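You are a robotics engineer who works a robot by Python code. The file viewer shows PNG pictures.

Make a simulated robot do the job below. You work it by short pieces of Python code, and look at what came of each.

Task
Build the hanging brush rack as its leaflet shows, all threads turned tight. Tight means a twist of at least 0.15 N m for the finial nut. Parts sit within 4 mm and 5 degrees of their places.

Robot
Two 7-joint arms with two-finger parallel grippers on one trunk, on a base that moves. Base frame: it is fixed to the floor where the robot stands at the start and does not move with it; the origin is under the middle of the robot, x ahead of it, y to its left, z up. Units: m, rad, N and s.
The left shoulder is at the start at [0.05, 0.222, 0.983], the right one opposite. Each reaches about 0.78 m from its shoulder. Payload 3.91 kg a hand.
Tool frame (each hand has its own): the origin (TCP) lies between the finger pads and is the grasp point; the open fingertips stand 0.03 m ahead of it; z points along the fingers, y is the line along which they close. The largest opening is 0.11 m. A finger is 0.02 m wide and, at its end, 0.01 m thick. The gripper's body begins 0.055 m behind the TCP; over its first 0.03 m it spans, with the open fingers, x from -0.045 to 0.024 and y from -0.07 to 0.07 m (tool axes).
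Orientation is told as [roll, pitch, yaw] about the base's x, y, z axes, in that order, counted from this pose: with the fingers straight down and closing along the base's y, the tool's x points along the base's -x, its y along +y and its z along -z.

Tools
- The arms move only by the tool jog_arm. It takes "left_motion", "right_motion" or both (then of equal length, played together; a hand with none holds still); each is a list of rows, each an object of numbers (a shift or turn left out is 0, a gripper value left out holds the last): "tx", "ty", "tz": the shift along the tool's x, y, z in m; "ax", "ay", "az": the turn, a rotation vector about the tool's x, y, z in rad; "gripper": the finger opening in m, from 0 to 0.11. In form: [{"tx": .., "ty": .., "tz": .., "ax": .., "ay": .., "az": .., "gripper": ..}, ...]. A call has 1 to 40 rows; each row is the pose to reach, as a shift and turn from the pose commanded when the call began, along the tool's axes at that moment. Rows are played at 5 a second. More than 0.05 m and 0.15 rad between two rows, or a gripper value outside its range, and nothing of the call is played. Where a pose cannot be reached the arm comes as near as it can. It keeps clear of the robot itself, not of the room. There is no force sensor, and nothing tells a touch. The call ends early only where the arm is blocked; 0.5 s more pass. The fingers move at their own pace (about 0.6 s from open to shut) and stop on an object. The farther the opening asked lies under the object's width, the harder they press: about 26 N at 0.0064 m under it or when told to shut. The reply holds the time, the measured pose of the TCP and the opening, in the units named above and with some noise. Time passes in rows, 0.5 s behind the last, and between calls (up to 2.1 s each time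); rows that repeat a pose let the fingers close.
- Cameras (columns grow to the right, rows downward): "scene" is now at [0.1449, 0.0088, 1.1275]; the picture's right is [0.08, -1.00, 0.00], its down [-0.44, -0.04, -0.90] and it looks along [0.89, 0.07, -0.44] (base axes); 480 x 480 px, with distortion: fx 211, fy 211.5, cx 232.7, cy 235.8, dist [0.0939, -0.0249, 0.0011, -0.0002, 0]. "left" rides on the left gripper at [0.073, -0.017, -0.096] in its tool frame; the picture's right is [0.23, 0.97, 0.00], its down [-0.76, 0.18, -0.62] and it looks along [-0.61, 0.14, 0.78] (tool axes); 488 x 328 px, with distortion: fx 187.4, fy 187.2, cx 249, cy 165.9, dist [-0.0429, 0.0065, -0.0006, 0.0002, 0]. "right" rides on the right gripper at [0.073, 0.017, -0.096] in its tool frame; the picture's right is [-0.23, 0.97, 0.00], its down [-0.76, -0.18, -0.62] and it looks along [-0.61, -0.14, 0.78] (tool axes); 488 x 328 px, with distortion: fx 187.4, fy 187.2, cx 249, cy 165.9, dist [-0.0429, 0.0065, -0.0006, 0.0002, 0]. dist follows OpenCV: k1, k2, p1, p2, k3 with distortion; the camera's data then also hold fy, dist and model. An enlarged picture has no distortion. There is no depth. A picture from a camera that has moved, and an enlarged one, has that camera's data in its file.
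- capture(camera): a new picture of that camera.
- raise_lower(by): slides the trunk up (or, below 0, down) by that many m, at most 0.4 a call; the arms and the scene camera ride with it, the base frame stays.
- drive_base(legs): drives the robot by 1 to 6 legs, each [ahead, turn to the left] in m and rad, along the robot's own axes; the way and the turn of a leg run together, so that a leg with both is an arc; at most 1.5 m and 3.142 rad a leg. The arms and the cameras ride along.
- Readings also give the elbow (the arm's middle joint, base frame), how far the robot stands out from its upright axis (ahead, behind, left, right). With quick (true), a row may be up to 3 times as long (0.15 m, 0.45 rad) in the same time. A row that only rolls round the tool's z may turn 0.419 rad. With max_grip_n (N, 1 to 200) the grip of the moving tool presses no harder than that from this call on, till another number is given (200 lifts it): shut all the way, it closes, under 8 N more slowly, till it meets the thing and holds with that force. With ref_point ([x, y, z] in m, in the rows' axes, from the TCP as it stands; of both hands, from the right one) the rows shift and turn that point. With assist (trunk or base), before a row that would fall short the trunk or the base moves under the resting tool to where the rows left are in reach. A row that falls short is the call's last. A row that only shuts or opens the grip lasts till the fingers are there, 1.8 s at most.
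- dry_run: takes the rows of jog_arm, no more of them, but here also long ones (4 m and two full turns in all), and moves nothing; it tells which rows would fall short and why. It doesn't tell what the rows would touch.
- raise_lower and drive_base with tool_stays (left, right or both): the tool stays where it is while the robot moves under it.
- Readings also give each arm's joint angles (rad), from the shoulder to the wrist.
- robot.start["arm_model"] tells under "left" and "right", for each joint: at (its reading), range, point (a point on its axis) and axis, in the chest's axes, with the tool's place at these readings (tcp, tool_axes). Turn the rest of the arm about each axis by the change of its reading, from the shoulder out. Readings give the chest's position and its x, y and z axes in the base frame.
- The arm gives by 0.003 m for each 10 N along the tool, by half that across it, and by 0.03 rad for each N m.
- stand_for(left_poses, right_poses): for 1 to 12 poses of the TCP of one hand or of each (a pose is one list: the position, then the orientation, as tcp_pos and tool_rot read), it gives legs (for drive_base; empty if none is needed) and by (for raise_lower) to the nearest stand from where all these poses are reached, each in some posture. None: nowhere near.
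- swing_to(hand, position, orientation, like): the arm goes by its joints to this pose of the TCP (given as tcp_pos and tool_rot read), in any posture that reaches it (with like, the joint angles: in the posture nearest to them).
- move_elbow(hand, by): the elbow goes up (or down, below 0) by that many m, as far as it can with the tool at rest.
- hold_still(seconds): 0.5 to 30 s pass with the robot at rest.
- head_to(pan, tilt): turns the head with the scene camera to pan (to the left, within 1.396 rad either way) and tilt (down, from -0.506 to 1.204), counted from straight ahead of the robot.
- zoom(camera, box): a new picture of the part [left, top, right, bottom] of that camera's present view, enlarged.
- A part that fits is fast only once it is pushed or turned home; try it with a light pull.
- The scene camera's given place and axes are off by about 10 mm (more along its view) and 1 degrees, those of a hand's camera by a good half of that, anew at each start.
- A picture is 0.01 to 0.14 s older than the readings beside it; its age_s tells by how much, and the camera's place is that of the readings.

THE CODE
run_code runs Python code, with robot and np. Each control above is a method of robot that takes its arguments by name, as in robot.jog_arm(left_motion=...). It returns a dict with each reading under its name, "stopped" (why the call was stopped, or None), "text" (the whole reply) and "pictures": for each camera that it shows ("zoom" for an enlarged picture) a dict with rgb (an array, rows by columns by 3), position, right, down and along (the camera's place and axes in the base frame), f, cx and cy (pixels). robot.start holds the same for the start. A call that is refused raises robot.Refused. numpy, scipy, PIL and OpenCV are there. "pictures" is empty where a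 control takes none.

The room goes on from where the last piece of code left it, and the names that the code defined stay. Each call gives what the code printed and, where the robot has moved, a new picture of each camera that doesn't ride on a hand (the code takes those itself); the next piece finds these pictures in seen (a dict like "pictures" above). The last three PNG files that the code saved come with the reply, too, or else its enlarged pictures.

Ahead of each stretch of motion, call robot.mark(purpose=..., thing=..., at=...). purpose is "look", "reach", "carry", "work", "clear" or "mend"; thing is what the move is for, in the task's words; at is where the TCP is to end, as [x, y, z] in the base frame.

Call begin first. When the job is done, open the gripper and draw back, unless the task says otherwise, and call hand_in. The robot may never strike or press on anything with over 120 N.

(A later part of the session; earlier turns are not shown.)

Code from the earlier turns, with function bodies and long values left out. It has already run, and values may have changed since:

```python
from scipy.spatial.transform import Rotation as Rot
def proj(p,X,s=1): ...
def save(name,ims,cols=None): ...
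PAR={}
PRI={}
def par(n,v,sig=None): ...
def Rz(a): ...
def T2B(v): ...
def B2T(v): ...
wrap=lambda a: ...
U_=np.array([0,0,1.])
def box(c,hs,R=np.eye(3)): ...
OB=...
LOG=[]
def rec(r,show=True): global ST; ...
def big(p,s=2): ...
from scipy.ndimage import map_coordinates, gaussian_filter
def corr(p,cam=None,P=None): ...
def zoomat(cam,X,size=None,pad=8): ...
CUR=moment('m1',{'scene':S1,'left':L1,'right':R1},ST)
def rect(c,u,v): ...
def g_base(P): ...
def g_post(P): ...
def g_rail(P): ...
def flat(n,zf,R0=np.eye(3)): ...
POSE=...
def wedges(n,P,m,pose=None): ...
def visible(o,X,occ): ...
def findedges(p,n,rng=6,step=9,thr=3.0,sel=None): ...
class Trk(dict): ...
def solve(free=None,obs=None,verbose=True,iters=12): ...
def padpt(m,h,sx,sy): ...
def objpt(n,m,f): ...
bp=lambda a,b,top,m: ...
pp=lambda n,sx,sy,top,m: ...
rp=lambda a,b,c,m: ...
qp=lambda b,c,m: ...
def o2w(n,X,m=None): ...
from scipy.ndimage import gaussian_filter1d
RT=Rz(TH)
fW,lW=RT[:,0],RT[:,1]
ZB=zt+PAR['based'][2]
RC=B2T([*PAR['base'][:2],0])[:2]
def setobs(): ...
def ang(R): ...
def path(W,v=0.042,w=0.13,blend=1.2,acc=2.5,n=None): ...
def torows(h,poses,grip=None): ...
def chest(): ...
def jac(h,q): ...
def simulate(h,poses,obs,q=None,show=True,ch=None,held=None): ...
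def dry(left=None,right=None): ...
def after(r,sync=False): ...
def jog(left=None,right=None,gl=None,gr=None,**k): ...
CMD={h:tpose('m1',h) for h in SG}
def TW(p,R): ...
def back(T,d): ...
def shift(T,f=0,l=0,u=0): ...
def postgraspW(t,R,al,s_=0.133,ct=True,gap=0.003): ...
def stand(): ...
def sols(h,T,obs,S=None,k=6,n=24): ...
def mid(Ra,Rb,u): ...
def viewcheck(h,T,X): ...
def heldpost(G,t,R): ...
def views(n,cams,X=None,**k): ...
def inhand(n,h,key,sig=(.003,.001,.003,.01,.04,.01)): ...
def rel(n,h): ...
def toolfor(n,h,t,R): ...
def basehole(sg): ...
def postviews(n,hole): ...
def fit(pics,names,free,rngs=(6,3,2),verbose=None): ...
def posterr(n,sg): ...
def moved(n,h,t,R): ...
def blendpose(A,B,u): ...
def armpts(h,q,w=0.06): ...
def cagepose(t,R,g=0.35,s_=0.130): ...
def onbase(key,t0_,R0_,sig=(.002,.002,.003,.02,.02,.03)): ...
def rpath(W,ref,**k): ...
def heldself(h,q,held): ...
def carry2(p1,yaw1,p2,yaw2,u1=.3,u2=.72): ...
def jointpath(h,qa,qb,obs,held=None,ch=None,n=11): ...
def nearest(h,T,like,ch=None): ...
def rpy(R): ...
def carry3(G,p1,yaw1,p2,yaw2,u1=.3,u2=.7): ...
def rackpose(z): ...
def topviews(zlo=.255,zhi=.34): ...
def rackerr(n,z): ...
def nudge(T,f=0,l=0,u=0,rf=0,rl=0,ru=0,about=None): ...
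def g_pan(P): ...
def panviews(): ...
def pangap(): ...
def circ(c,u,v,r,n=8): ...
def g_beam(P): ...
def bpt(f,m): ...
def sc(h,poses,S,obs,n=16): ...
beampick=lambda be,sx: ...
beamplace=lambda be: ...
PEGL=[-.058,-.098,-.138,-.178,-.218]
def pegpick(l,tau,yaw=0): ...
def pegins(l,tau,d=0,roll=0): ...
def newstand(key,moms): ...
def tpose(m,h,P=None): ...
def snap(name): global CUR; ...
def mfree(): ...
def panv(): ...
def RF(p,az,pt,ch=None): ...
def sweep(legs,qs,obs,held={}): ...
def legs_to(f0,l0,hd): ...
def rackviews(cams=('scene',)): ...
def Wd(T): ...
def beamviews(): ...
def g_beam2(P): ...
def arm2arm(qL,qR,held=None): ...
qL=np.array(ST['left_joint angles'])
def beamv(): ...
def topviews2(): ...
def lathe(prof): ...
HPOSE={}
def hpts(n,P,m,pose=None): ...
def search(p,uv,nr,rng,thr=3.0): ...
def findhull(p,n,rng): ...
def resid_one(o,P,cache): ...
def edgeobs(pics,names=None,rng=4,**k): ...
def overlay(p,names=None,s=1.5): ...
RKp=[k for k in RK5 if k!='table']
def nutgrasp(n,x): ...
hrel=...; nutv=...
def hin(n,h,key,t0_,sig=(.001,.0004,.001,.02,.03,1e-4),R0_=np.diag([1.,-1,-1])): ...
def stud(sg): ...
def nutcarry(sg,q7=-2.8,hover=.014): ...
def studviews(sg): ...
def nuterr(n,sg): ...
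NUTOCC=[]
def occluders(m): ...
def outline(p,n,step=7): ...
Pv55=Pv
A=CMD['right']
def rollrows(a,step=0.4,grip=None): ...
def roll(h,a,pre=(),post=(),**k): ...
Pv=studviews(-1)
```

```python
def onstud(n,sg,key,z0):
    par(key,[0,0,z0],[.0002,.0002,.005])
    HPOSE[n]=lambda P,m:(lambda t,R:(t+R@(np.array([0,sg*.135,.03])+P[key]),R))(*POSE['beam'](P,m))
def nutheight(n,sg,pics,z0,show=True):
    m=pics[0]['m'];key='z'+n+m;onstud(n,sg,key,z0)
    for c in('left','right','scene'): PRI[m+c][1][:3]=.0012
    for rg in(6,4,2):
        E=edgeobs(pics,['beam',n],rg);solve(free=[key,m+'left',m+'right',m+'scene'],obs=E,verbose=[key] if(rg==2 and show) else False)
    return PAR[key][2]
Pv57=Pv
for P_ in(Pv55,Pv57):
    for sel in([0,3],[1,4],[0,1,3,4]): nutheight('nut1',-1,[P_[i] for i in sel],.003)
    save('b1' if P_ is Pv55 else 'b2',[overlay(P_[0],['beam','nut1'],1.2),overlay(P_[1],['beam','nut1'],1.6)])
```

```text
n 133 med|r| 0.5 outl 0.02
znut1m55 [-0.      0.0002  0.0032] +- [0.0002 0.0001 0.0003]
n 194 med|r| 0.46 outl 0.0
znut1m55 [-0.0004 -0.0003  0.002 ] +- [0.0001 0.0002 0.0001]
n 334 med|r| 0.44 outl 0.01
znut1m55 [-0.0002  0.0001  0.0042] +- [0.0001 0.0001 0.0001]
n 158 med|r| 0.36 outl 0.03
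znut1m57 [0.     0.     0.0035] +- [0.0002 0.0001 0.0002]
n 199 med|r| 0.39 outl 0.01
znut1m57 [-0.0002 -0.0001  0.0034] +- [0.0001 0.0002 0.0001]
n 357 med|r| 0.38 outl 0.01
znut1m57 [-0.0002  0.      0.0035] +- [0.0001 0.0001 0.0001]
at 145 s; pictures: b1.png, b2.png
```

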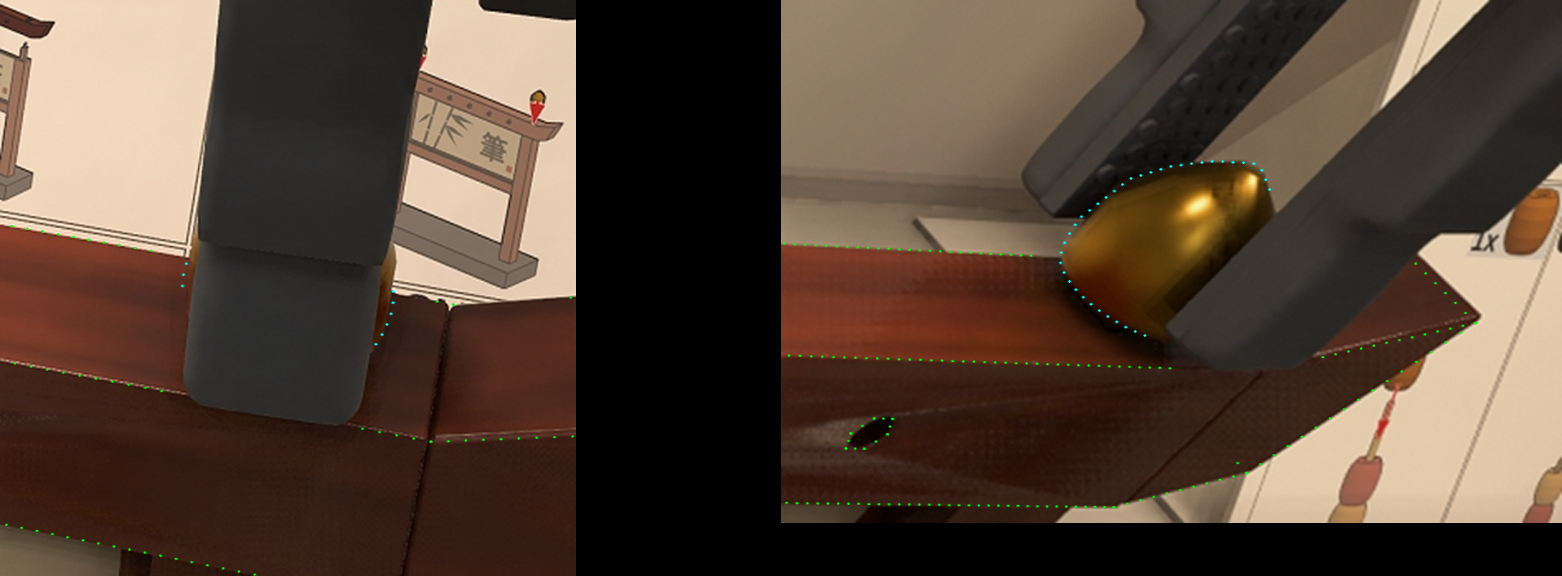

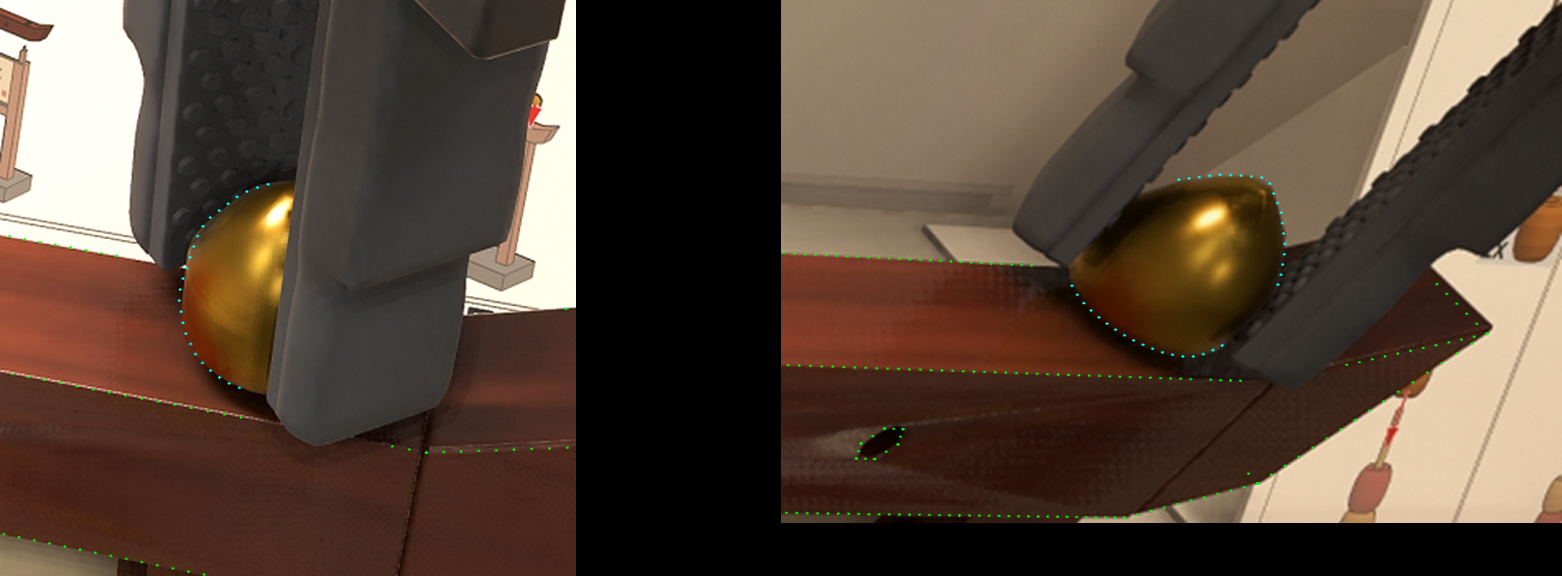

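```python
def stroke(a=5.65,fwd=None,dz=0.0,opening=0.032,force=16):
    fwd=a if fwd is None else fwd
    rows=[{'gripper':opening,'tz':dz}]+[dict(x,tz=dz) for x in rollrows(-a)]+[{'az':-a,'tz':dz,'gripper':0.0}]+[{'az':round(-a+x['az'],5),'tz':dz} for x in rollrows(fwd)]
    r=robot.jog_arm(right_motion=rows,max_grip_n=force)
    CMD['right']=(CMD['right'][0]+CMD['right'][1][:,2]*dz,CMD['right'][1]@Rz(fwd-a));after(r);return r
def nutcheck(n,sg,z0):
    Pv=studviews(sg);z=nutheight(n,sg,[Pv[i] for i in(0,1,3,4)],z0);return z,Pv
z=.0035
for k in range(2):
    r=stroke();z,Pv=nutcheck('nut1',-1,z-.0007)
    if r['stopped']: break
save('b1',[overlay(Pv[0],['beam','nut1'],1),overlay(Pv[1],['beam','nut1'],1.4)])
```

```text
["right joints allow a turn about the tool's z of: [0.524, -5.76]"]
m58 left T [0.5004 0.0956 1.199 ] dev mm [ 0.3 -0.2  0.2] mrad [-0.  1. -1.] w 0.11 q [ 2.06  1.66 -1.89  2.23 -0.81  0.49 -0.7 ]
m58 right T [ 0.6841 -0.2811  1.1283] dev mm [ 0.4  0.6 -0.3] mrad [-2.  2.  0.] w 0.0245 q [ 2.43  0.83 -2.11  2.18 -1.03  1.4   2.68]
t 153.5 chest [ 0.3163 -0.3401  1.2029] hd 0.648
n 340 med|r| 0.37 outl 0.01
znut1m58 [-0.     -0.0004  0.0025] +- [0.0001 0.0001 0.0001]
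["right joints allow a turn about the tool's z of: [0.524, -5.76]"]
m59 left T [0.5002 0.0957 1.199 ] dev mm [ 0.1 -0.1  0.2] mrad [-1. -0.  1.] w 0.11 q [ 2.06  1.66 -1.89  2.23 -0.8   0.49 -0.7 ]
m59 right T [ 0.6844 -0.2812  1.1286] dev mm [0.6 0.6 0. ] mrad [-2.  2. -3.] w 0.0245 q [ 2.44  0.83 -2.11  2.18 -1.03  1.4   2.69]
t 161.9 chest [ 0.3162 -0.3401  1.2031] hd 0.648
n 343 med|r| 0.46 outl 0.01
znut1m59 [-0.0004 -0.0005  0.0004] +- [0.0001 0.0001 0.0001]
at 162 s; pictures: scene, b1.png
```

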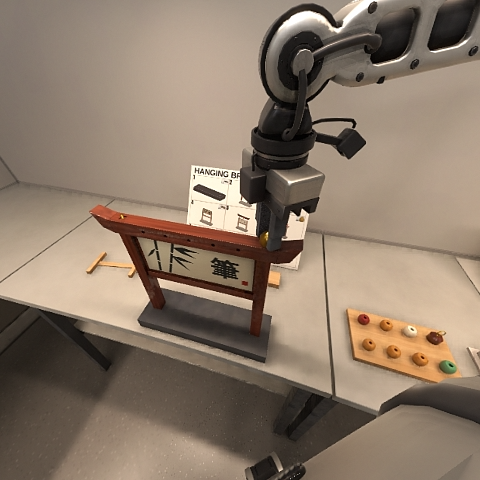

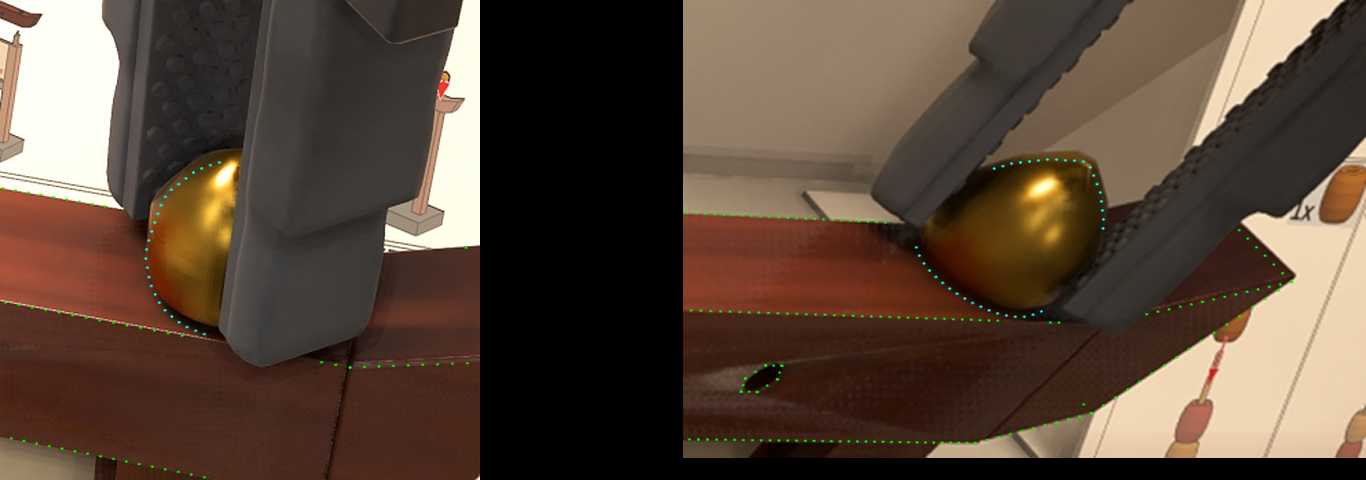

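```python
def nutscan(n,sg,pics):
    m=pics[0]['m'];key='z'+n+m;onstud(n,sg,key,.002);PRI[key][1][:2]=1e-4
    for c in('left','right','scene'): PRI[m+c][1][:3]=.0012
    for rg in(7,4,2):
        E=edgeobs(pics,['beam'],rg);solve(free=[m+'left',m+'right',m+'scene'],obs=E,verbose=False)
    zs_=np.arange(-.001,.0056,.0001);res=[]
    for p in pics[:2]:
        if 'sm' not in p: p['sm']=gaussian_filter(p['rgb'].astype(np.float32),(0.7,0.7,0))
        PAR[key][:]=[0,0,.002];O=outline(p,n,4)
        if len(O)<5: res.append(None);continue
        a,b,t,u,nr=map(np.array,zip(*O));c=corr(p);X=np.concatenate(hpts(n,PAR,m));X=X[a]*(1-t[:,None])+X[b]*t[:,None];sc_=[]
        wt=np.abs(((proj(c,X+U_*.001)-proj(c,X))*nr).sum(1));wt=wt/wt.max()
        for z in zs_:
            uv=proj(c,X+U_*(z-.002));g=[np.stack([map_coordinates(p['sm'][...,k],[(uv+d*nr)[:,1],(uv+d*nr)[:,0]],order=1,mode='nearest') for k in range(3)],1) for d in(-1.2,1.2)]
            sc_.append((wt*np.sqrt(np.linalg.norm(g[0]-g[1],axis=1))).mean())
        res.append(round(float(zs_[np.argmax(gaussian_filter1d(sc_,1.5))])*1e3,1))
    good=[x for x in res if x is not None];PAR[key][2]=np.mean(good)*1e-3
    print(m,'nut height mm (scene, left)',res);return PAR[key][2]
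for P_ in(Pv55,Pv57,Pv): nutscan('nut1',-1,[P_[i] for i in(0,1,3,4)])
def nutcheck(n,sg):
    Pv=studviews(sg);z=nutscan(n,sg,[Pv[i] for i in(0,1,3,4)])
    save('b1',[overlay(Pv[0],['beam',n],1),overlay(Pv[1],['beam',n],1.4)]);return z,Pv
save('b1',[overlay(Pv[0],['beam','nut1'],1),overlay(Pv[1],['beam','nut1'],1.4)])
```

```text
m55 nut height mm (scene, left) [4.0, 4.1]
m57 nut height mm (scene, left) [3.6, 3.3]
m59 nut height mm (scene, left) [2.1, 1.9]
at 162 s; pictures: b1.png
```

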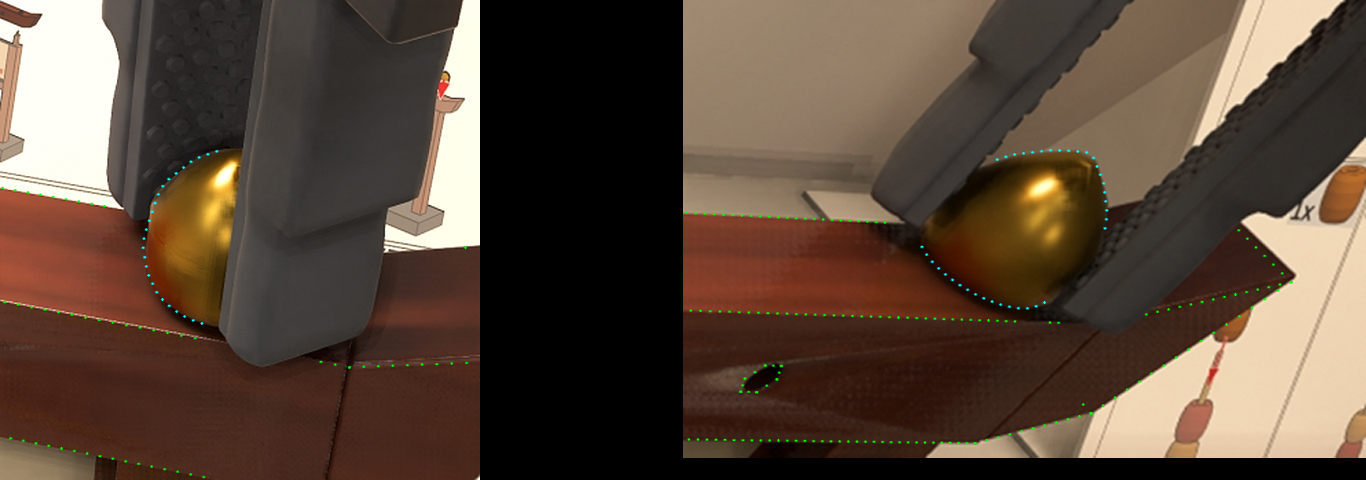

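```python
for k in range(2):
    r=stroke();z,Pv=nutcheck('nut1',-1)
    print(ST['right_tool_rot'],ST['right_joint angles'])
    if r['stopped'] or z<0.0004: break
```

```text
["right joints allow a turn about the tool's z of: [0.524, -5.934]"]
m60 left T [0.5003 0.0956 1.1992] dev mm [ 0.2 -0.3  0.5] mrad [-1. -0. -0.] w 0.11 q [ 2.06  1.66 -1.89  2.23 -0.81  0.49 -0.7 ]
m60 right T [ 0.6838 -0.281   1.1278] dev mm [ 0.1  0.7 -0.8] mrad [-2.  1. -2.] w 0.0243 q [ 2.43  0.83 -2.1   2.18 -1.03  1.4   2.69]
t 170.2 chest [ 0.3162 -0.3401  1.2022] hd 0.648
m60 nut height mm (scene, left) [1.4, 1.1]
[0.002, 0.001, 2.35] [2.426, 0.829, -2.098, 2.183, -1.031, 1.401, 2.691]
["right joints allow a turn about the tool's z of: [0.524, -5.934]"]
m61 left T [0.5002 0.0953 1.1992] dev mm [ 0.2 -0.6  0.5] mrad [ 0. -0. -2.] w 0.11 q [ 2.06  1.66 -1.89  2.23 -0.81  0.49 -0.7 ]
m61 right T [ 0.684  -0.2816  1.1294] dev mm [0.3 0.2 0.8] mrad [-4. -0.  3.] w 0.024 q [ 2.41  0.83 -2.08  2.18 -1.04  1.42  2.69]
t 178.6 chest [ 0.3161 -0.3404  1.2026] hd 0.648
m61 nut height mm (scene, left) [-1.0, 0.4]
[0.002, 0.003, 2.353] [2.41, 0.834, -2.077, 2.182, -1.038, 1.417, 2.693]
at 179 s; pictures: scene, b1.png
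```

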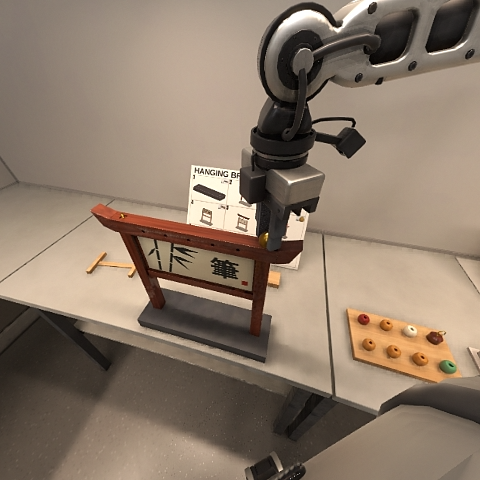

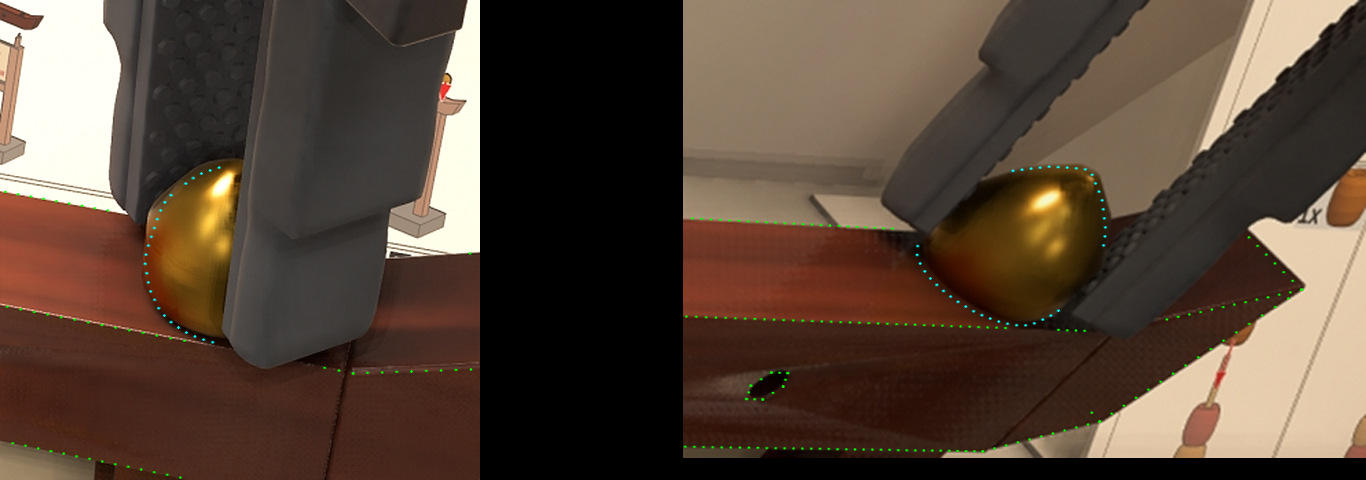

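```python
r=stroke(dz=0.0006,force=18);z,Pv=nutcheck('nut1',-1)
print(ST['right_tool_rot'],ST['right_joint angles'])
```

```text
["right joints allow a turn about the tool's z of: [0.524, -5.934]"]
m62 left T [0.5003 0.0962 1.1992] dev mm [0.2 0.4 0.5] mrad [-0. -0. -0.] w 0.11 q [ 2.06  1.66 -1.89  2.23 -0.8   0.49 -0.7 ]
m62 right T [ 0.6835 -0.2801  1.1278] dev mm [-0.3  1.6 -0.3] mrad [-3. -1.  7.] w 0.0241 q [ 2.4   0.84 -2.07  2.19 -1.04  1.41  2.7 ]
t 187.0 chest [ 0.3166 -0.3382  1.2033] hd 0.648
m62 nut height mm (scene, left) [-1.0, 0.4]
[0.001, 0.004, 2.358] [2.403, 0.838, -2.073, 2.189, -1.045, 1.414, 2.695]
at 187 s; pictures: scene, b1.png
```

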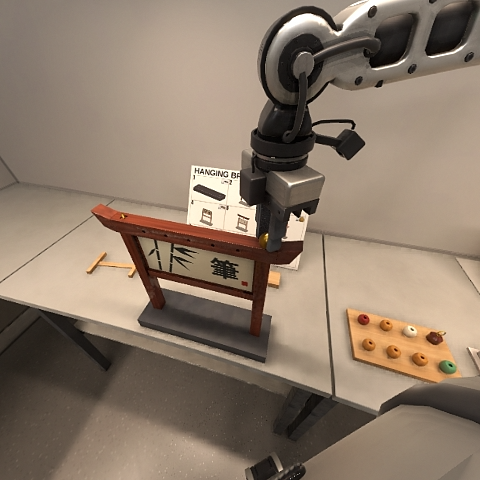

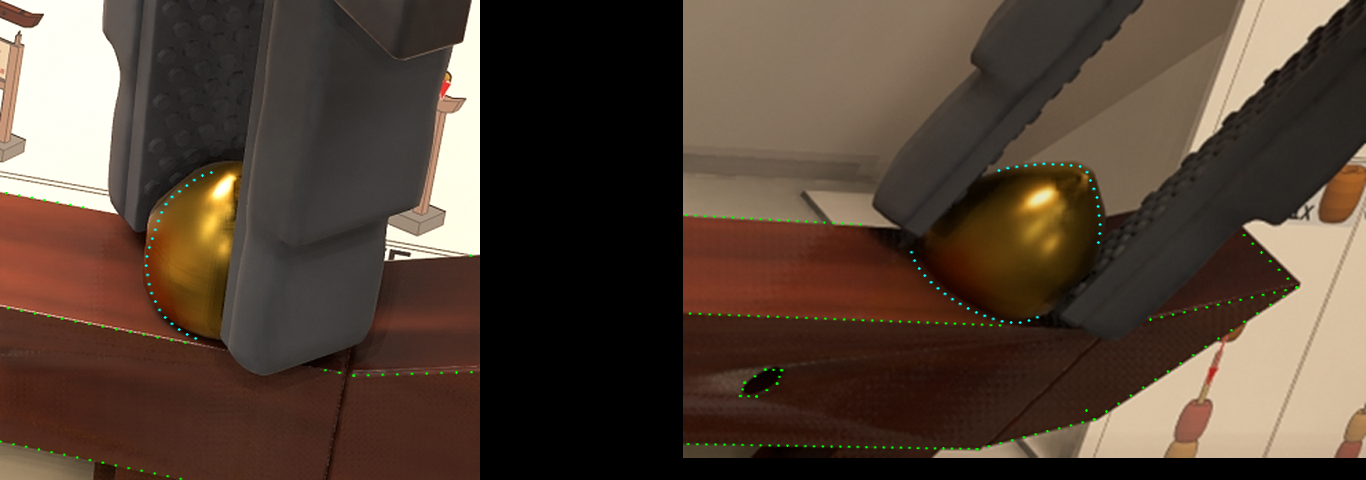

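```python
PAR['znut1'+CUR][2]=.0003
robot.mark(purpose='clear',thing='first finial nut',at=shift(CMD['right'],u=.04)[0].tolist())
y0=ST['right_tool_rot'][2]
r=jog(right=[CMD['right']],gr=0.034,max_grip_n=200);print('yaw sprang back by',round(ST['right_tool_rot'][2]-y0,4))
OB['beam']=box([*RC,ZB+.297],[.013,.19,.028])
GN=nutgrasp('nut0',lW);C=CMD['right'];a=wrap(np.arctan2(*B2T(GN[1][:,0])[1::-1])-np.arctan2(*B2T(C[1][:,0])[1::-1]))
a=a%(2*np.pi);print(a)
Ru=lambda u:Rz(a*u)@C[1]
Rp=path([C,(shift(C,u=.035)[0],Ru(.02),.6),(T2B([.80,-.27,1.17]),Ru(.42)),(shift(GN,f=-.02,u=.2)[0],Ru(.75)),shift(GN,u=.06),(*shift(GN,u=.014),.5)],w=.143,v=.045,blend=1.0)
print(len(Rp));o=simulate('right',Rp+[GN],RKp);dry(right=Rp+[GN]);print([B2T(p).round(3).tolist() for p,R in Rp[:8]])
```

```text
["right joints allow a turn about the tool's z of: [0.524, -5.934]"]
m63 left T [0.5004 0.0964 1.1991] dev mm [0.3 0.6 0.4] mrad [-0. -0.  0.] w 0.11 q [ 2.06  1.66 -1.89  2.23 -0.8   0.49 -0.7 ]
m63 right T [ 0.6836 -0.2804  1.1279] dev mm [-0.2  1.3 -0.1] mrad [-3.  0. -3.] w 0.0338 q [ 2.4   0.84 -2.07  2.19 -1.04  1.41  2.7 ]
t 187.8 chest [ 0.3168 -0.3379  1.2033] hd 0.648
yaw sprang back by -0.011
2.4561774360386064
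23
r 0 [ 2.41  0.85 -2.07  2.19 -1.04  1.43  2.68]  beam 0.069 elb [ 0.74 -0.56  1.35]
r 4 [ 2.38  0.87 -2.    2.01 -1.03  1.56  2.17]  beam 0.102 elb [ 0.74 -0.57  1.35]
r 8 [ 2.26  0.87 -1.96  1.79 -1.12  1.63  1.43]  beam 0.123 elb [ 0.75 -0.56  1.33]
r 12 [ 2.04  0.87 -1.99  1.73 -1.29  1.47  0.8 ]  beam 0.082 elb [ 0.77 -0.54  1.29]
r 16 [ 1.78  0.82 -2.05  1.62 -1.44  1.25  0.19]  beam 0.097 elb [ 0.79 -0.52  1.24]
r 20 [ 1.53  0.73 -2.09  1.42 -1.51  1.03 -0.24]  leaflet 0.052 elb [ 0.79 -0.49  1.18]
r 23 [ 1.46  0.69 -2.09  1.34 -1.52  0.97 -0.26]  leaflet 0.04 elb [ 0.79 -0.48  1.17]
dry: every row is in reach
[[0.684, -0.282, 1.132], [0.687, -0.281, 1.144], [0.695, -0.281, 1.158], [0.708, -0.279, 1.164], [0.724, -0.278, 1.165], [0.741, -0.276, 1.166], [0.758, -0.274, 1.167], [0.774, -0.273, 1.168]]
at 188 s; pictures: scene
```

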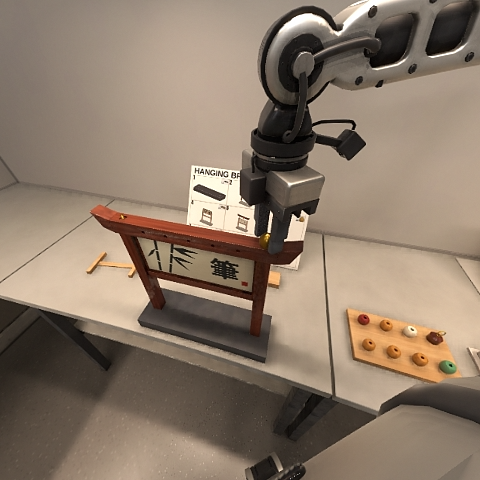

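```python
import inspect
print(len(Rp)); 
for T in Rp: print(np.round(B2T(T[0]) if isinstance(T,(tuple,list)) else B2T(T[:3,3]),4))
print(GN)
```

```text
23
[ 0.6844 -0.2817  1.1324]
[ 0.6869 -0.2814  1.1445]
[ 0.6947 -0.2806  1.1578]
[ 0.7083 -0.2793  1.1636]
[ 0.7244 -0.2776  1.1654]
[ 0.741  -0.276   1.1665]
[ 0.7576 -0.2743  1.1674]
[ 0.7741 -0.2726  1.1677]
[ 0.7894 -0.2707  1.1642]
[ 0.8019 -0.2686  1.1516]
[ 0.8116 -0.266   1.1296]
[ 0.82   -0.2634  1.1034]
[ 0.8282 -0.2607  1.0763]
[ 0.8361 -0.2581  1.049 ]
[ 0.8435 -0.256   1.0208]
[ 0.8496 -0.2549  0.9908]
[ 0.8546 -0.2545  0.9594]
[ 0.8592 -0.2545  0.9276]
[ 0.8632 -0.2545  0.8968]
[ 0.8657 -0.2545  0.8691]
[ 0.8667 -0.2545  0.846 ]
[ 0.8669 -0.2545  0.8324]
[ 0.8669 -0.2545  0.8279]
(array([ 0.8866, -0.1739,  0.8139]), array([[-0.0938,  0.9956, -0.0004],
       [ 0.9956,  0.0938,  0.0007],
       [ 0.0007, -0.0004, -1.    ]]))
at 188 s; pictures: none, as the robot has not moved
```

```python
C=CMD['right'];print(B2T(C[0]),RT.T@C[1])
for i,T in enumerate(Rp): print(i,np.round(Rot.from_matrix(C[1].T@T[1]).as_rotvec(),3))
Rp2=[]
for i,T in enumerate(Rp):
    p=B2T(T[0]).copy();c=B2T(C[0])
    w=np.clip((p[2]-c[2]-0.018)/0.018,0,1) if i<4 else 1
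    p[:2]=c[:2]+(p[:2]-c[:2])*w
    Rp2.append((T2B(p),T[1]))
for T in Rp2[:6]: print(B2T(T[0]).round(4))
o=simulate('right',Rp2,RKp);dry(right=Rp2)
```

```text
[ 0.6838 -0.2817  1.128 ] [[ 0.6346 -0.7728 -0.0004]
 [-0.7728 -0.6346  0.0004]
 [-0.0006  0.     -1.    ]]
0 [-0.     0.    -0.012]
1 [-0.    0.   -0.05]
2 [-0.     0.    -0.134]
3 [-0.     0.    -0.255]
4 [-0.     0.    -0.392]
5 [-0.     0.    -0.533]
6 [-0.     0.    -0.674]
7 [-0.     0.    -0.814]
8 [-0.001  0.    -0.955]
9 [-0.001  0.    -1.096]
10 [-0.001  0.    -1.237]
11 [-0.001  0.    -1.377]
12 [-0.001  0.    -1.518]
13 [-0.001  0.    -1.659]
14 [-0.001  0.    -1.799]
15 [-0.001  0.    -1.94 ]
16 [-0.001  0.    -2.081]
17 [-0.     0.    -2.219]
18 [ 0.     0.    -2.341]
19 [ 0.    0.   -2.42]
20 [ 0.     0.    -2.449]
21 [ 0.     0.    -2.455]
22 [ 0.     0.    -2.456]
[ 0.6838 -0.2817  1.1324]
[ 0.6838 -0.2817  1.1445]
[ 0.691  -0.281   1.1578]
[ 0.7077 -0.2793  1.1636]
[ 0.7244 -0.2776  1.1654]
[ 0.741  -0.276   1.1665]
r 0 [ 2.41  0.85 -2.07  2.19 -1.04  1.43  2.69]  beam 0.069 elb [ 0.74 -0.56  1.35]
r 4 [ 2.38  0.87 -2.    2.01 -1.03  1.56  2.17]  beam 0.102 elb [ 0.74 -0.57  1.35]
r 8 [ 2.26  0.87 -1.96  1.79 -1.12  1.63  1.43]  beam 0.123 elb [ 0.75 -0.56  1.33]
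r 12 [ 2.04  0.87 -1.99  1.73 -1.29  1.47  0.8 ]  beam 0.082 elb [ 0.77 -0.54  1.29]
r 16 [ 1.78  0.82 -2.05  1.62 -1.44  1.25  0.19]  beam 0.097 elb [ 0.79 -0.52  1.24]
r 20 [ 1.53  0.73 -2.09  1.42 -1.51  1.03 -0.24]  leaflet 0.052 elb [ 0.79 -0.49  1.18]
r 22 [ 1.49  0.71 -2.09  1.38 -1.52  1.   -0.25]  leaflet 0.045 elb [ 0.79 -0.48  1.17]
dry: every row is in reach
at 188 s; pictures: scene
```

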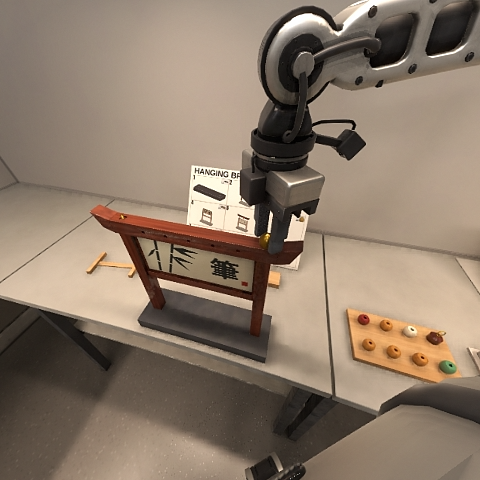

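```python
robot.mark(purpose='reach',thing='second finial nut',at=[float(x) for x in GN[0]])
r=jog(right=Rp2,gr={3:0.042})
Pv=nutv('nut0')
fit(Pv[:1],['nut0'],[],(8,4,2))
print(hrel('nut0','right')[0]*1e3,PAR['nut0'])
save('a1',[overlay(Pv[0],['nut0'],1),overlay(Pv[1],['nut0'],1)])
```

```text
["right joints allow a turn about the tool's z of: [3.316, -2.618]"]
m64 left T [0.4999 0.0956 1.1992] dev mm [-0.2 -0.2  0.4] mrad [-1.  0. -0.] w 0.11 q [ 2.06  1.66 -1.9   2.23 -0.8   0.48 -0.72]
m64 right T [ 0.8679 -0.253   0.8264] dev mm [ 0.9  1.5 -1.5] mrad [ 0. -3. -1.] w 0.0415 q [ 1.46  0.69 -2.07  1.35 -1.53  1.   -0.26]
t 192.8 chest [ 0.3153 -0.3405  1.2079] hd 0.648
[-1.4496 -1.1138 45.6849] [ 0.8854 -0.1737]
at 193 s; pictures: scene, a1.png
```

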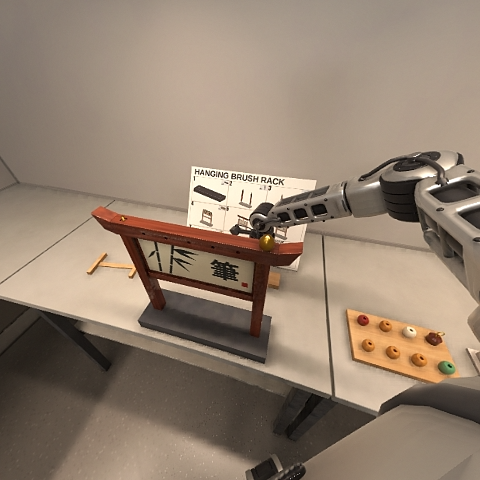

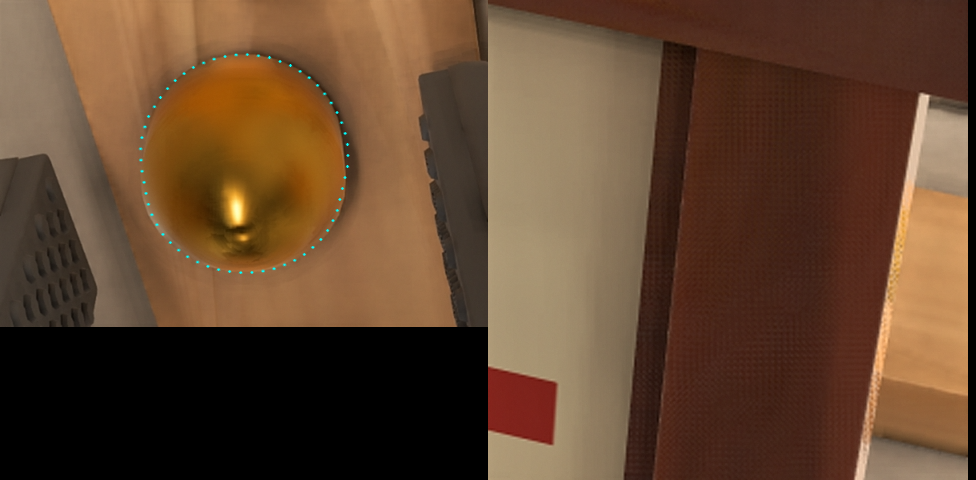

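```python
pg=[T2B([.871,l,.797]) for l in PEGL]
PGa=[zoomat('right',[x+U_*.02,x-U_*.02],50) for x in pg[2:]]
PGall=zoomat('right',pg,200)
save('a2',[big(p,1) for p in PGa]+[big(PGall,1)],2)
C=CMD['right'];Tg=shift(C,f=-.0011,l=-.0013,u=-.0125)
r=jog(right=path([C,Tg],v=.008,acc=1))
Pv=nutv('nut0')
fit(Pv[:1],['nut0'],[],(4,2))
print(hrel('nut0','right')[0]*1e3,PAR['nut0'])
save('a1',[overlay(Pv[0],['nut0'],1)])
```

```text
["right joints allow a turn about the tool's z of: [3.316, -2.618]"]
m65 left T [0.4999 0.0956 1.1992] dev mm [-0.2 -0.2  0.5] mrad [-1.  0. -0.] w 0.11 q [ 2.06  1.66 -1.9   2.23 -0.8   0.48 -0.72]
m65 right T [ 0.8661 -0.2544  0.8154] dev mm [0.3 1.4 0. ] mrad [-1. -2. -0.] w 0.0415 q [ 1.44  0.68 -2.07  1.33 -1.54  0.98 -0.26]
t 193.6 chest [ 0.3153 -0.3405  1.2079] hd 0.648
[-0.2891  0.4564 35.2895] [ 0.8854 -0.1737]
at 194 s; pictures: scene, a2.png, a1.png
```

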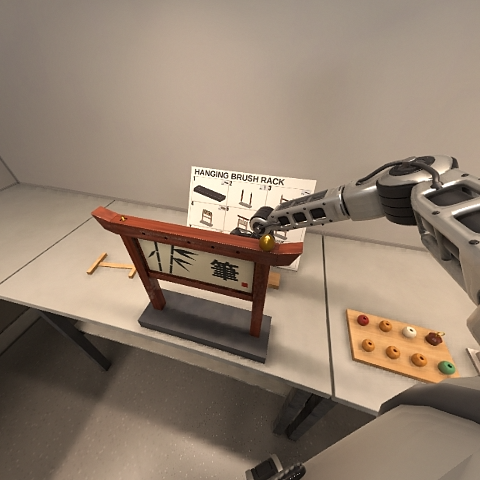

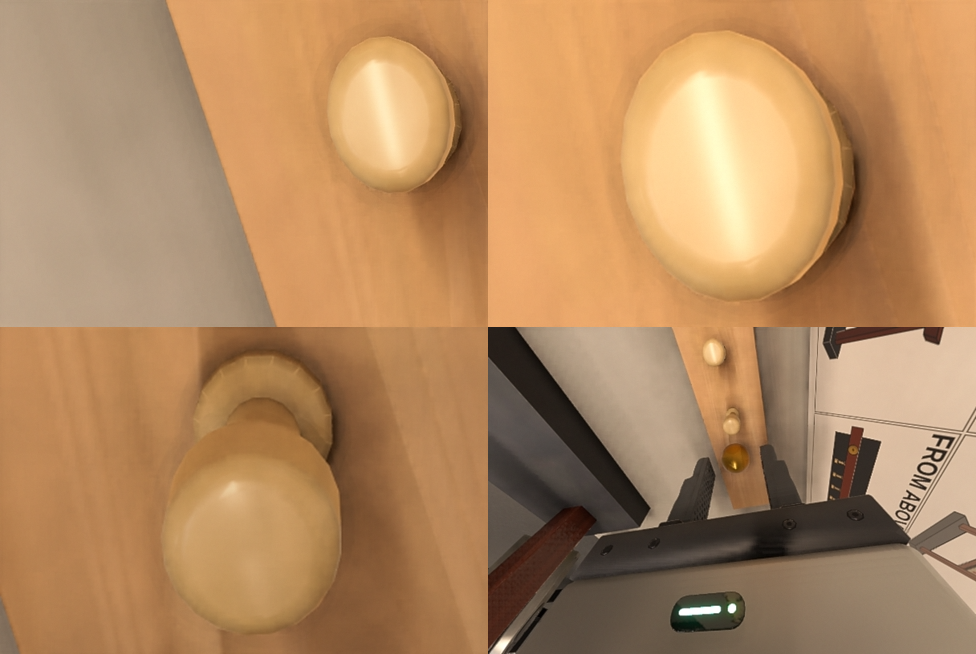

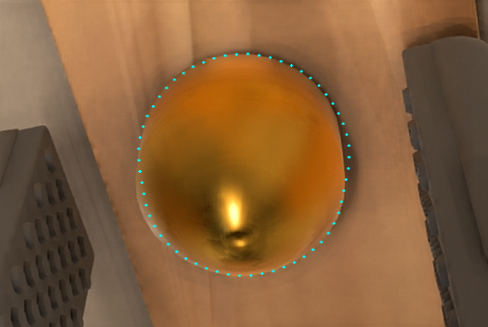

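```python
C=CMD['right'];Tg=shift(C,f=.0002,l=-.0002,u=-.0016)
r=jog(right=[Tg,Tg,Tg,Tg],gr={0:0.036,1:0.0})
Pv=nutv('nut0')
fit(Pv[:1],['nut0'],[],(4,2))
print(hrel('nut0','right')[0]*1e3,PAR['nut0'],PAR['hn1'] if 'hn1' in PAR else None)
save('a1',[overlay(Pv[0],['nut0'],1)])
```

```text
["right joints allow a turn about the tool's z of: [3.316, -2.618]"]
m66 left T [0.4997 0.0955 1.1993] dev mm [-0.4 -0.3  0.6] mrad [-0. -0.  0.] w 0.11 q [ 2.06  1.66 -1.9   2.23 -0.8   0.48 -0.72]
m66 right T [ 0.8663 -0.2545  0.8154] dev mm [0.2 1.4 1.6] mrad [-2. -3. -1.] w 0.0239 q [ 1.44  0.68 -2.07  1.33 -1.54  0.98 -0.26]
t 194.7 chest [ 0.3151 -0.3406  1.2079] hd 0.648
[-0.1564  0.0367 35.0397] [ 0.8854 -0.1737] [ 0.0008 -0.0001 -0.0002 -0.0014  0.0001 -0.    ]
at 195 s; pictures: scene, a1.png
```

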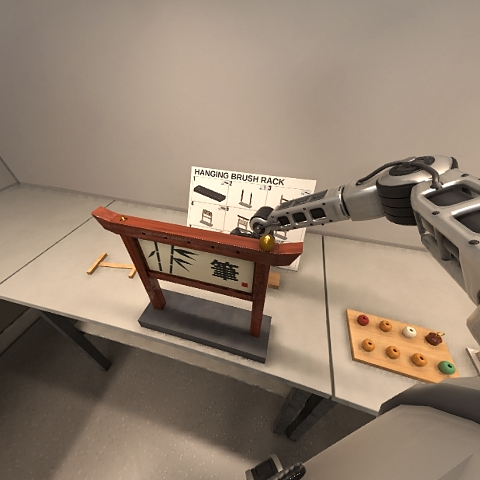

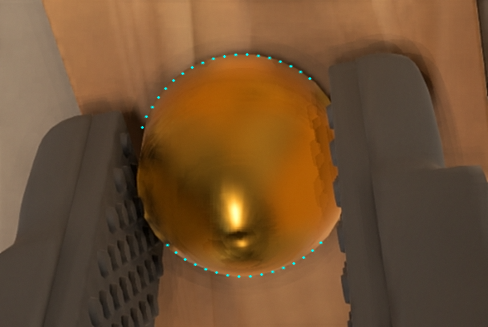

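```python
hin('nut0','right','hn0',[0,0,.0350]);NUTOCC.append('nut0')
Cp=nutcarry(+1,hover=.0155)
print(len(Cp))
o=simulate('right',Cp,RKp);dry(right=Cp)
print([round(arm2arm(qL,x[0]),3) for x in o])
for T in Cp: print(B2T(T[0]).round(3),end=' ')
print(B2T(stud(1)))
```

```text
26
r 0 [ 1.44  0.69 -2.07  1.33 -1.53  0.98 -0.27]  leaflet 0.042 elb [ 0.78 -0.48  1.17]
r 5 [ 1.67  0.8  -2.02  1.56 -1.49  1.19 -0.66]  leaflet 0.089 elb [ 0.79 -0.51  1.22]
r 10 [ 1.88  0.79 -1.9   1.62 -1.36  1.45 -1.3 ]  beam 0.065 elb [ 0.78 -0.51  1.27]
r 15 [ 1.99  0.56 -1.75  1.44 -1.23  1.67 -1.91]  beam 0.118 elb [ 0.77 -0.45  1.31]
r 20 [ 1.95  0.14 -1.65  1.12 -1.22  1.71 -2.48]  beam 0.11 elb [ 0.72 -0.34  1.32]
r 25 [ 1.88 -0.01 -1.64  1.03 -1.27  1.67 -2.8 ]  beam 0.078 elb [ 0.7 -0.3  1.3]
dry: every row is in reach
[0.441, 0.436, 0.428, 0.419, 0.409, 0.389, 0.37, 0.354, 0.338, 0.323, 0.308, 0.296, 0.287, 0.281, 0.276, 0.268, 0.254, 0.233, 0.207, 0.181, 0.158, 0.139, 0.124, 0.115, 0.111, 0.11]
[ 0.866 -0.256  0.818] [ 0.866 -0.256  0.831] [ 0.864 -0.256  0.853] [ 0.863 -0.256  0.876] [ 0.861 -0.256  0.901] [ 0.858 -0.256  0.926] [ 0.856 -0.256  0.95 ] [ 0.853 -0.254  0.975] [ 0.849 -0.251  1.   ] [ 0.844 -0.243  1.025] [ 0.839 -0.234  1.049] [ 0.833 -0.223  1.074] [ 0.827 -0.212  1.098] [ 0.82  -0.2    1.122] [ 0.812 -0.187  1.143] [ 0.801 -0.17   1.157] [ 0.787 -0.149  1.165] [ 0.771 -0.125  1.169] [ 0.755 -0.101  1.171] [ 0.738 -0.076  1.172] [ 0.722 -0.052  1.173] [ 0.707 -0.032  1.172] [ 0.696 -0.019  1.165] [ 0.689 -0.013  1.154] [ 0.685 -0.011  1.145] [ 0.684 -0.01   1.142] [ 0.6828 -0.01    1.0933]
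at 195 s; pictures: scene
```

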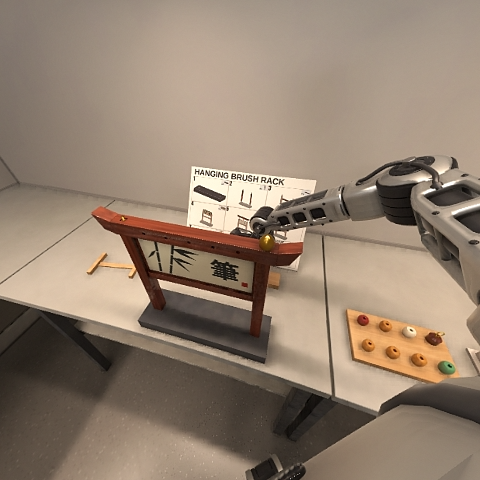

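```python
qe=o[-1][0].copy();cl=[]
for a in np.linspace(-2.8,2.9,12):
    qe[6]=a;cl.append(round(arm2arm(qL,qe),3))
print(cl)
assert min(cl)>0.04
robot.mark(purpose='carry',thing='second finial nut',at=[float(x) for x in Cp[-1][0]])
r=jog(right=Cp)
Pv=studviews(1)
fit(Pv,['beam','pan','post2','nut0'],['hn0'])
e=nuterr('nut0',1)
save('a1',[overlay(p,['beam','pan','post2','nut0','studL'],1) for p in Pv],3)
```

```text
[0.11, 0.107, 0.083, 0.08, 0.107, 0.108, 0.109, 0.106, 0.122, 0.126, 0.126, 0.108]
["right joints allow a turn about the tool's z of: [6.109, -0.175]"]
m67 left T [0.5005 0.0961 1.1987] dev mm [ 0.4  0.2 -0.1] mrad [-1.  1.  0.] w 0.11 q [ 2.06  1.66 -1.91  2.23 -0.8   0.48 -0.73]
m67 right T [ 0.6838 -0.0094  1.1421] dev mm [0.1 1.  0. ] mrad [ 1.  0. -0.] w 0.0239 q [ 1.87 -0.01 -1.62  1.03 -1.28  1.68 -2.79]
t 200.3 chest [ 0.317  -0.339   1.2075] hd 0.648
n 692 med|r| 0.59 outl 0.01
hn0 [ 0.0001  0.0001 -0.0004  0.0132 -0.0174 -0.    ] +- [0.0001 0.0001 0.0002 0.0103 0.0091 0.0001]
nut-stud mm [ 0.86  1.79 13.81] tilt mrad [-16. -16.] in hand [ 0.08  0.06 34.55]
at 200 s; pictures: scene, a1.png
```

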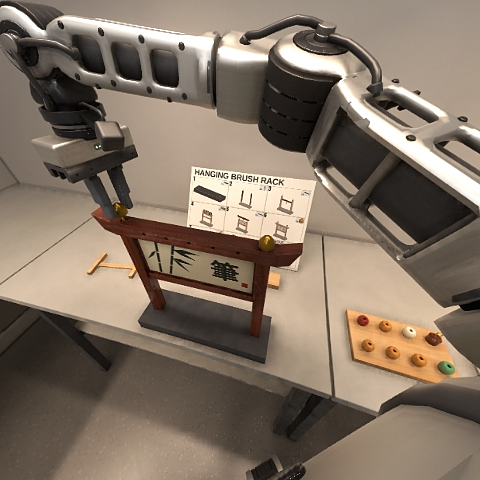

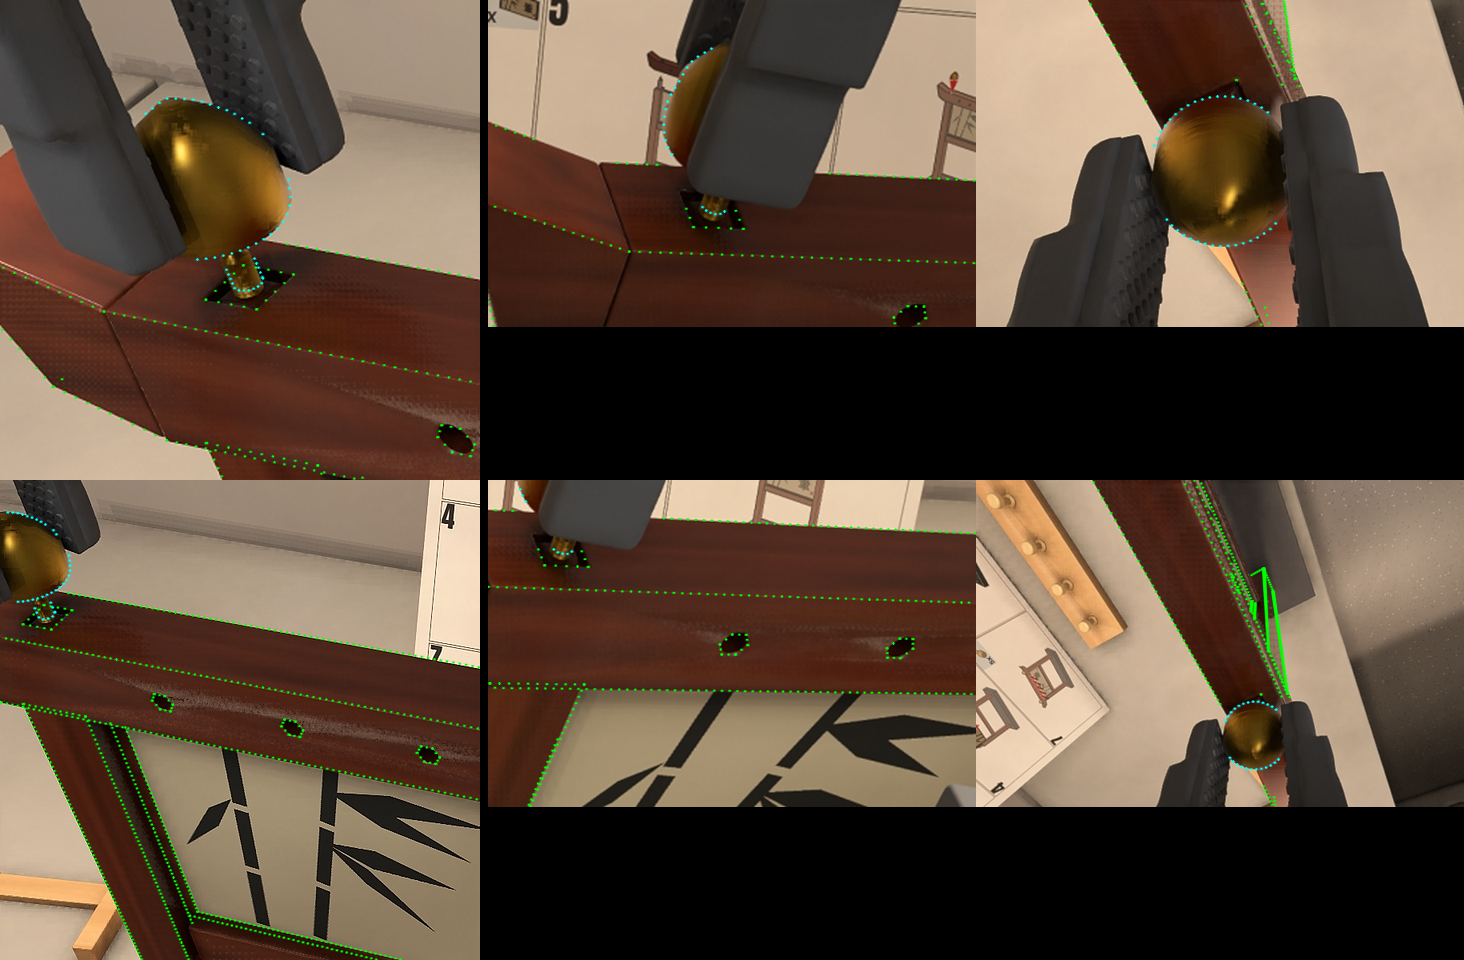

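```python
C=CMD['right'];Tg=shift(C,f=-.0007,l=-.0015,u=-.0055)
r=jog(right=path([C,Tg],v=.005,acc=1))
Pv=studviews(1)
fit(Pv,['beam','pan','post2','nut0'],['hn0'])
e=nuterr('nut0',1)
save('a1',[overlay(p,['beam','nut0','studL'],1) for p in Pv[:3]],3)
```

```text
["right joints allow a turn about the tool's z of: [6.109, -0.175]"]
m68 left T [0.5005 0.0961 1.1987] dev mm [ 0.4  0.2 -0.1] mrad [-1.  1.  0.] w 0.11 q [ 2.06  1.66 -1.91  2.23 -0.8   0.48 -0.73]
m68 right T [ 0.6855 -0.0106  1.1361] dev mm [ 2.5  1.4 -0.4] mrad [ 2.  0. -2.] w 0.0239 q [ 1.86 -0.   -1.62  1.05 -1.29  1.66 -2.78]
t 201.3 chest [ 0.317  -0.339   1.2075] hd 0.648
n 654 med|r| 0.6 outl 0.01
hn0 [ 0.0001 -0.     -0.0003  0.0181  0.0024  0.    ] +- [0.0001 0.0001 0.0002 0.0102 0.0098 0.0001]
nut-stud mm [1.28 0.45 7.64] tilt mrad [-16.   3.] in hand [ 0.13 -0.03 34.68]
at 201 s; pictures: scene, a1.png
```

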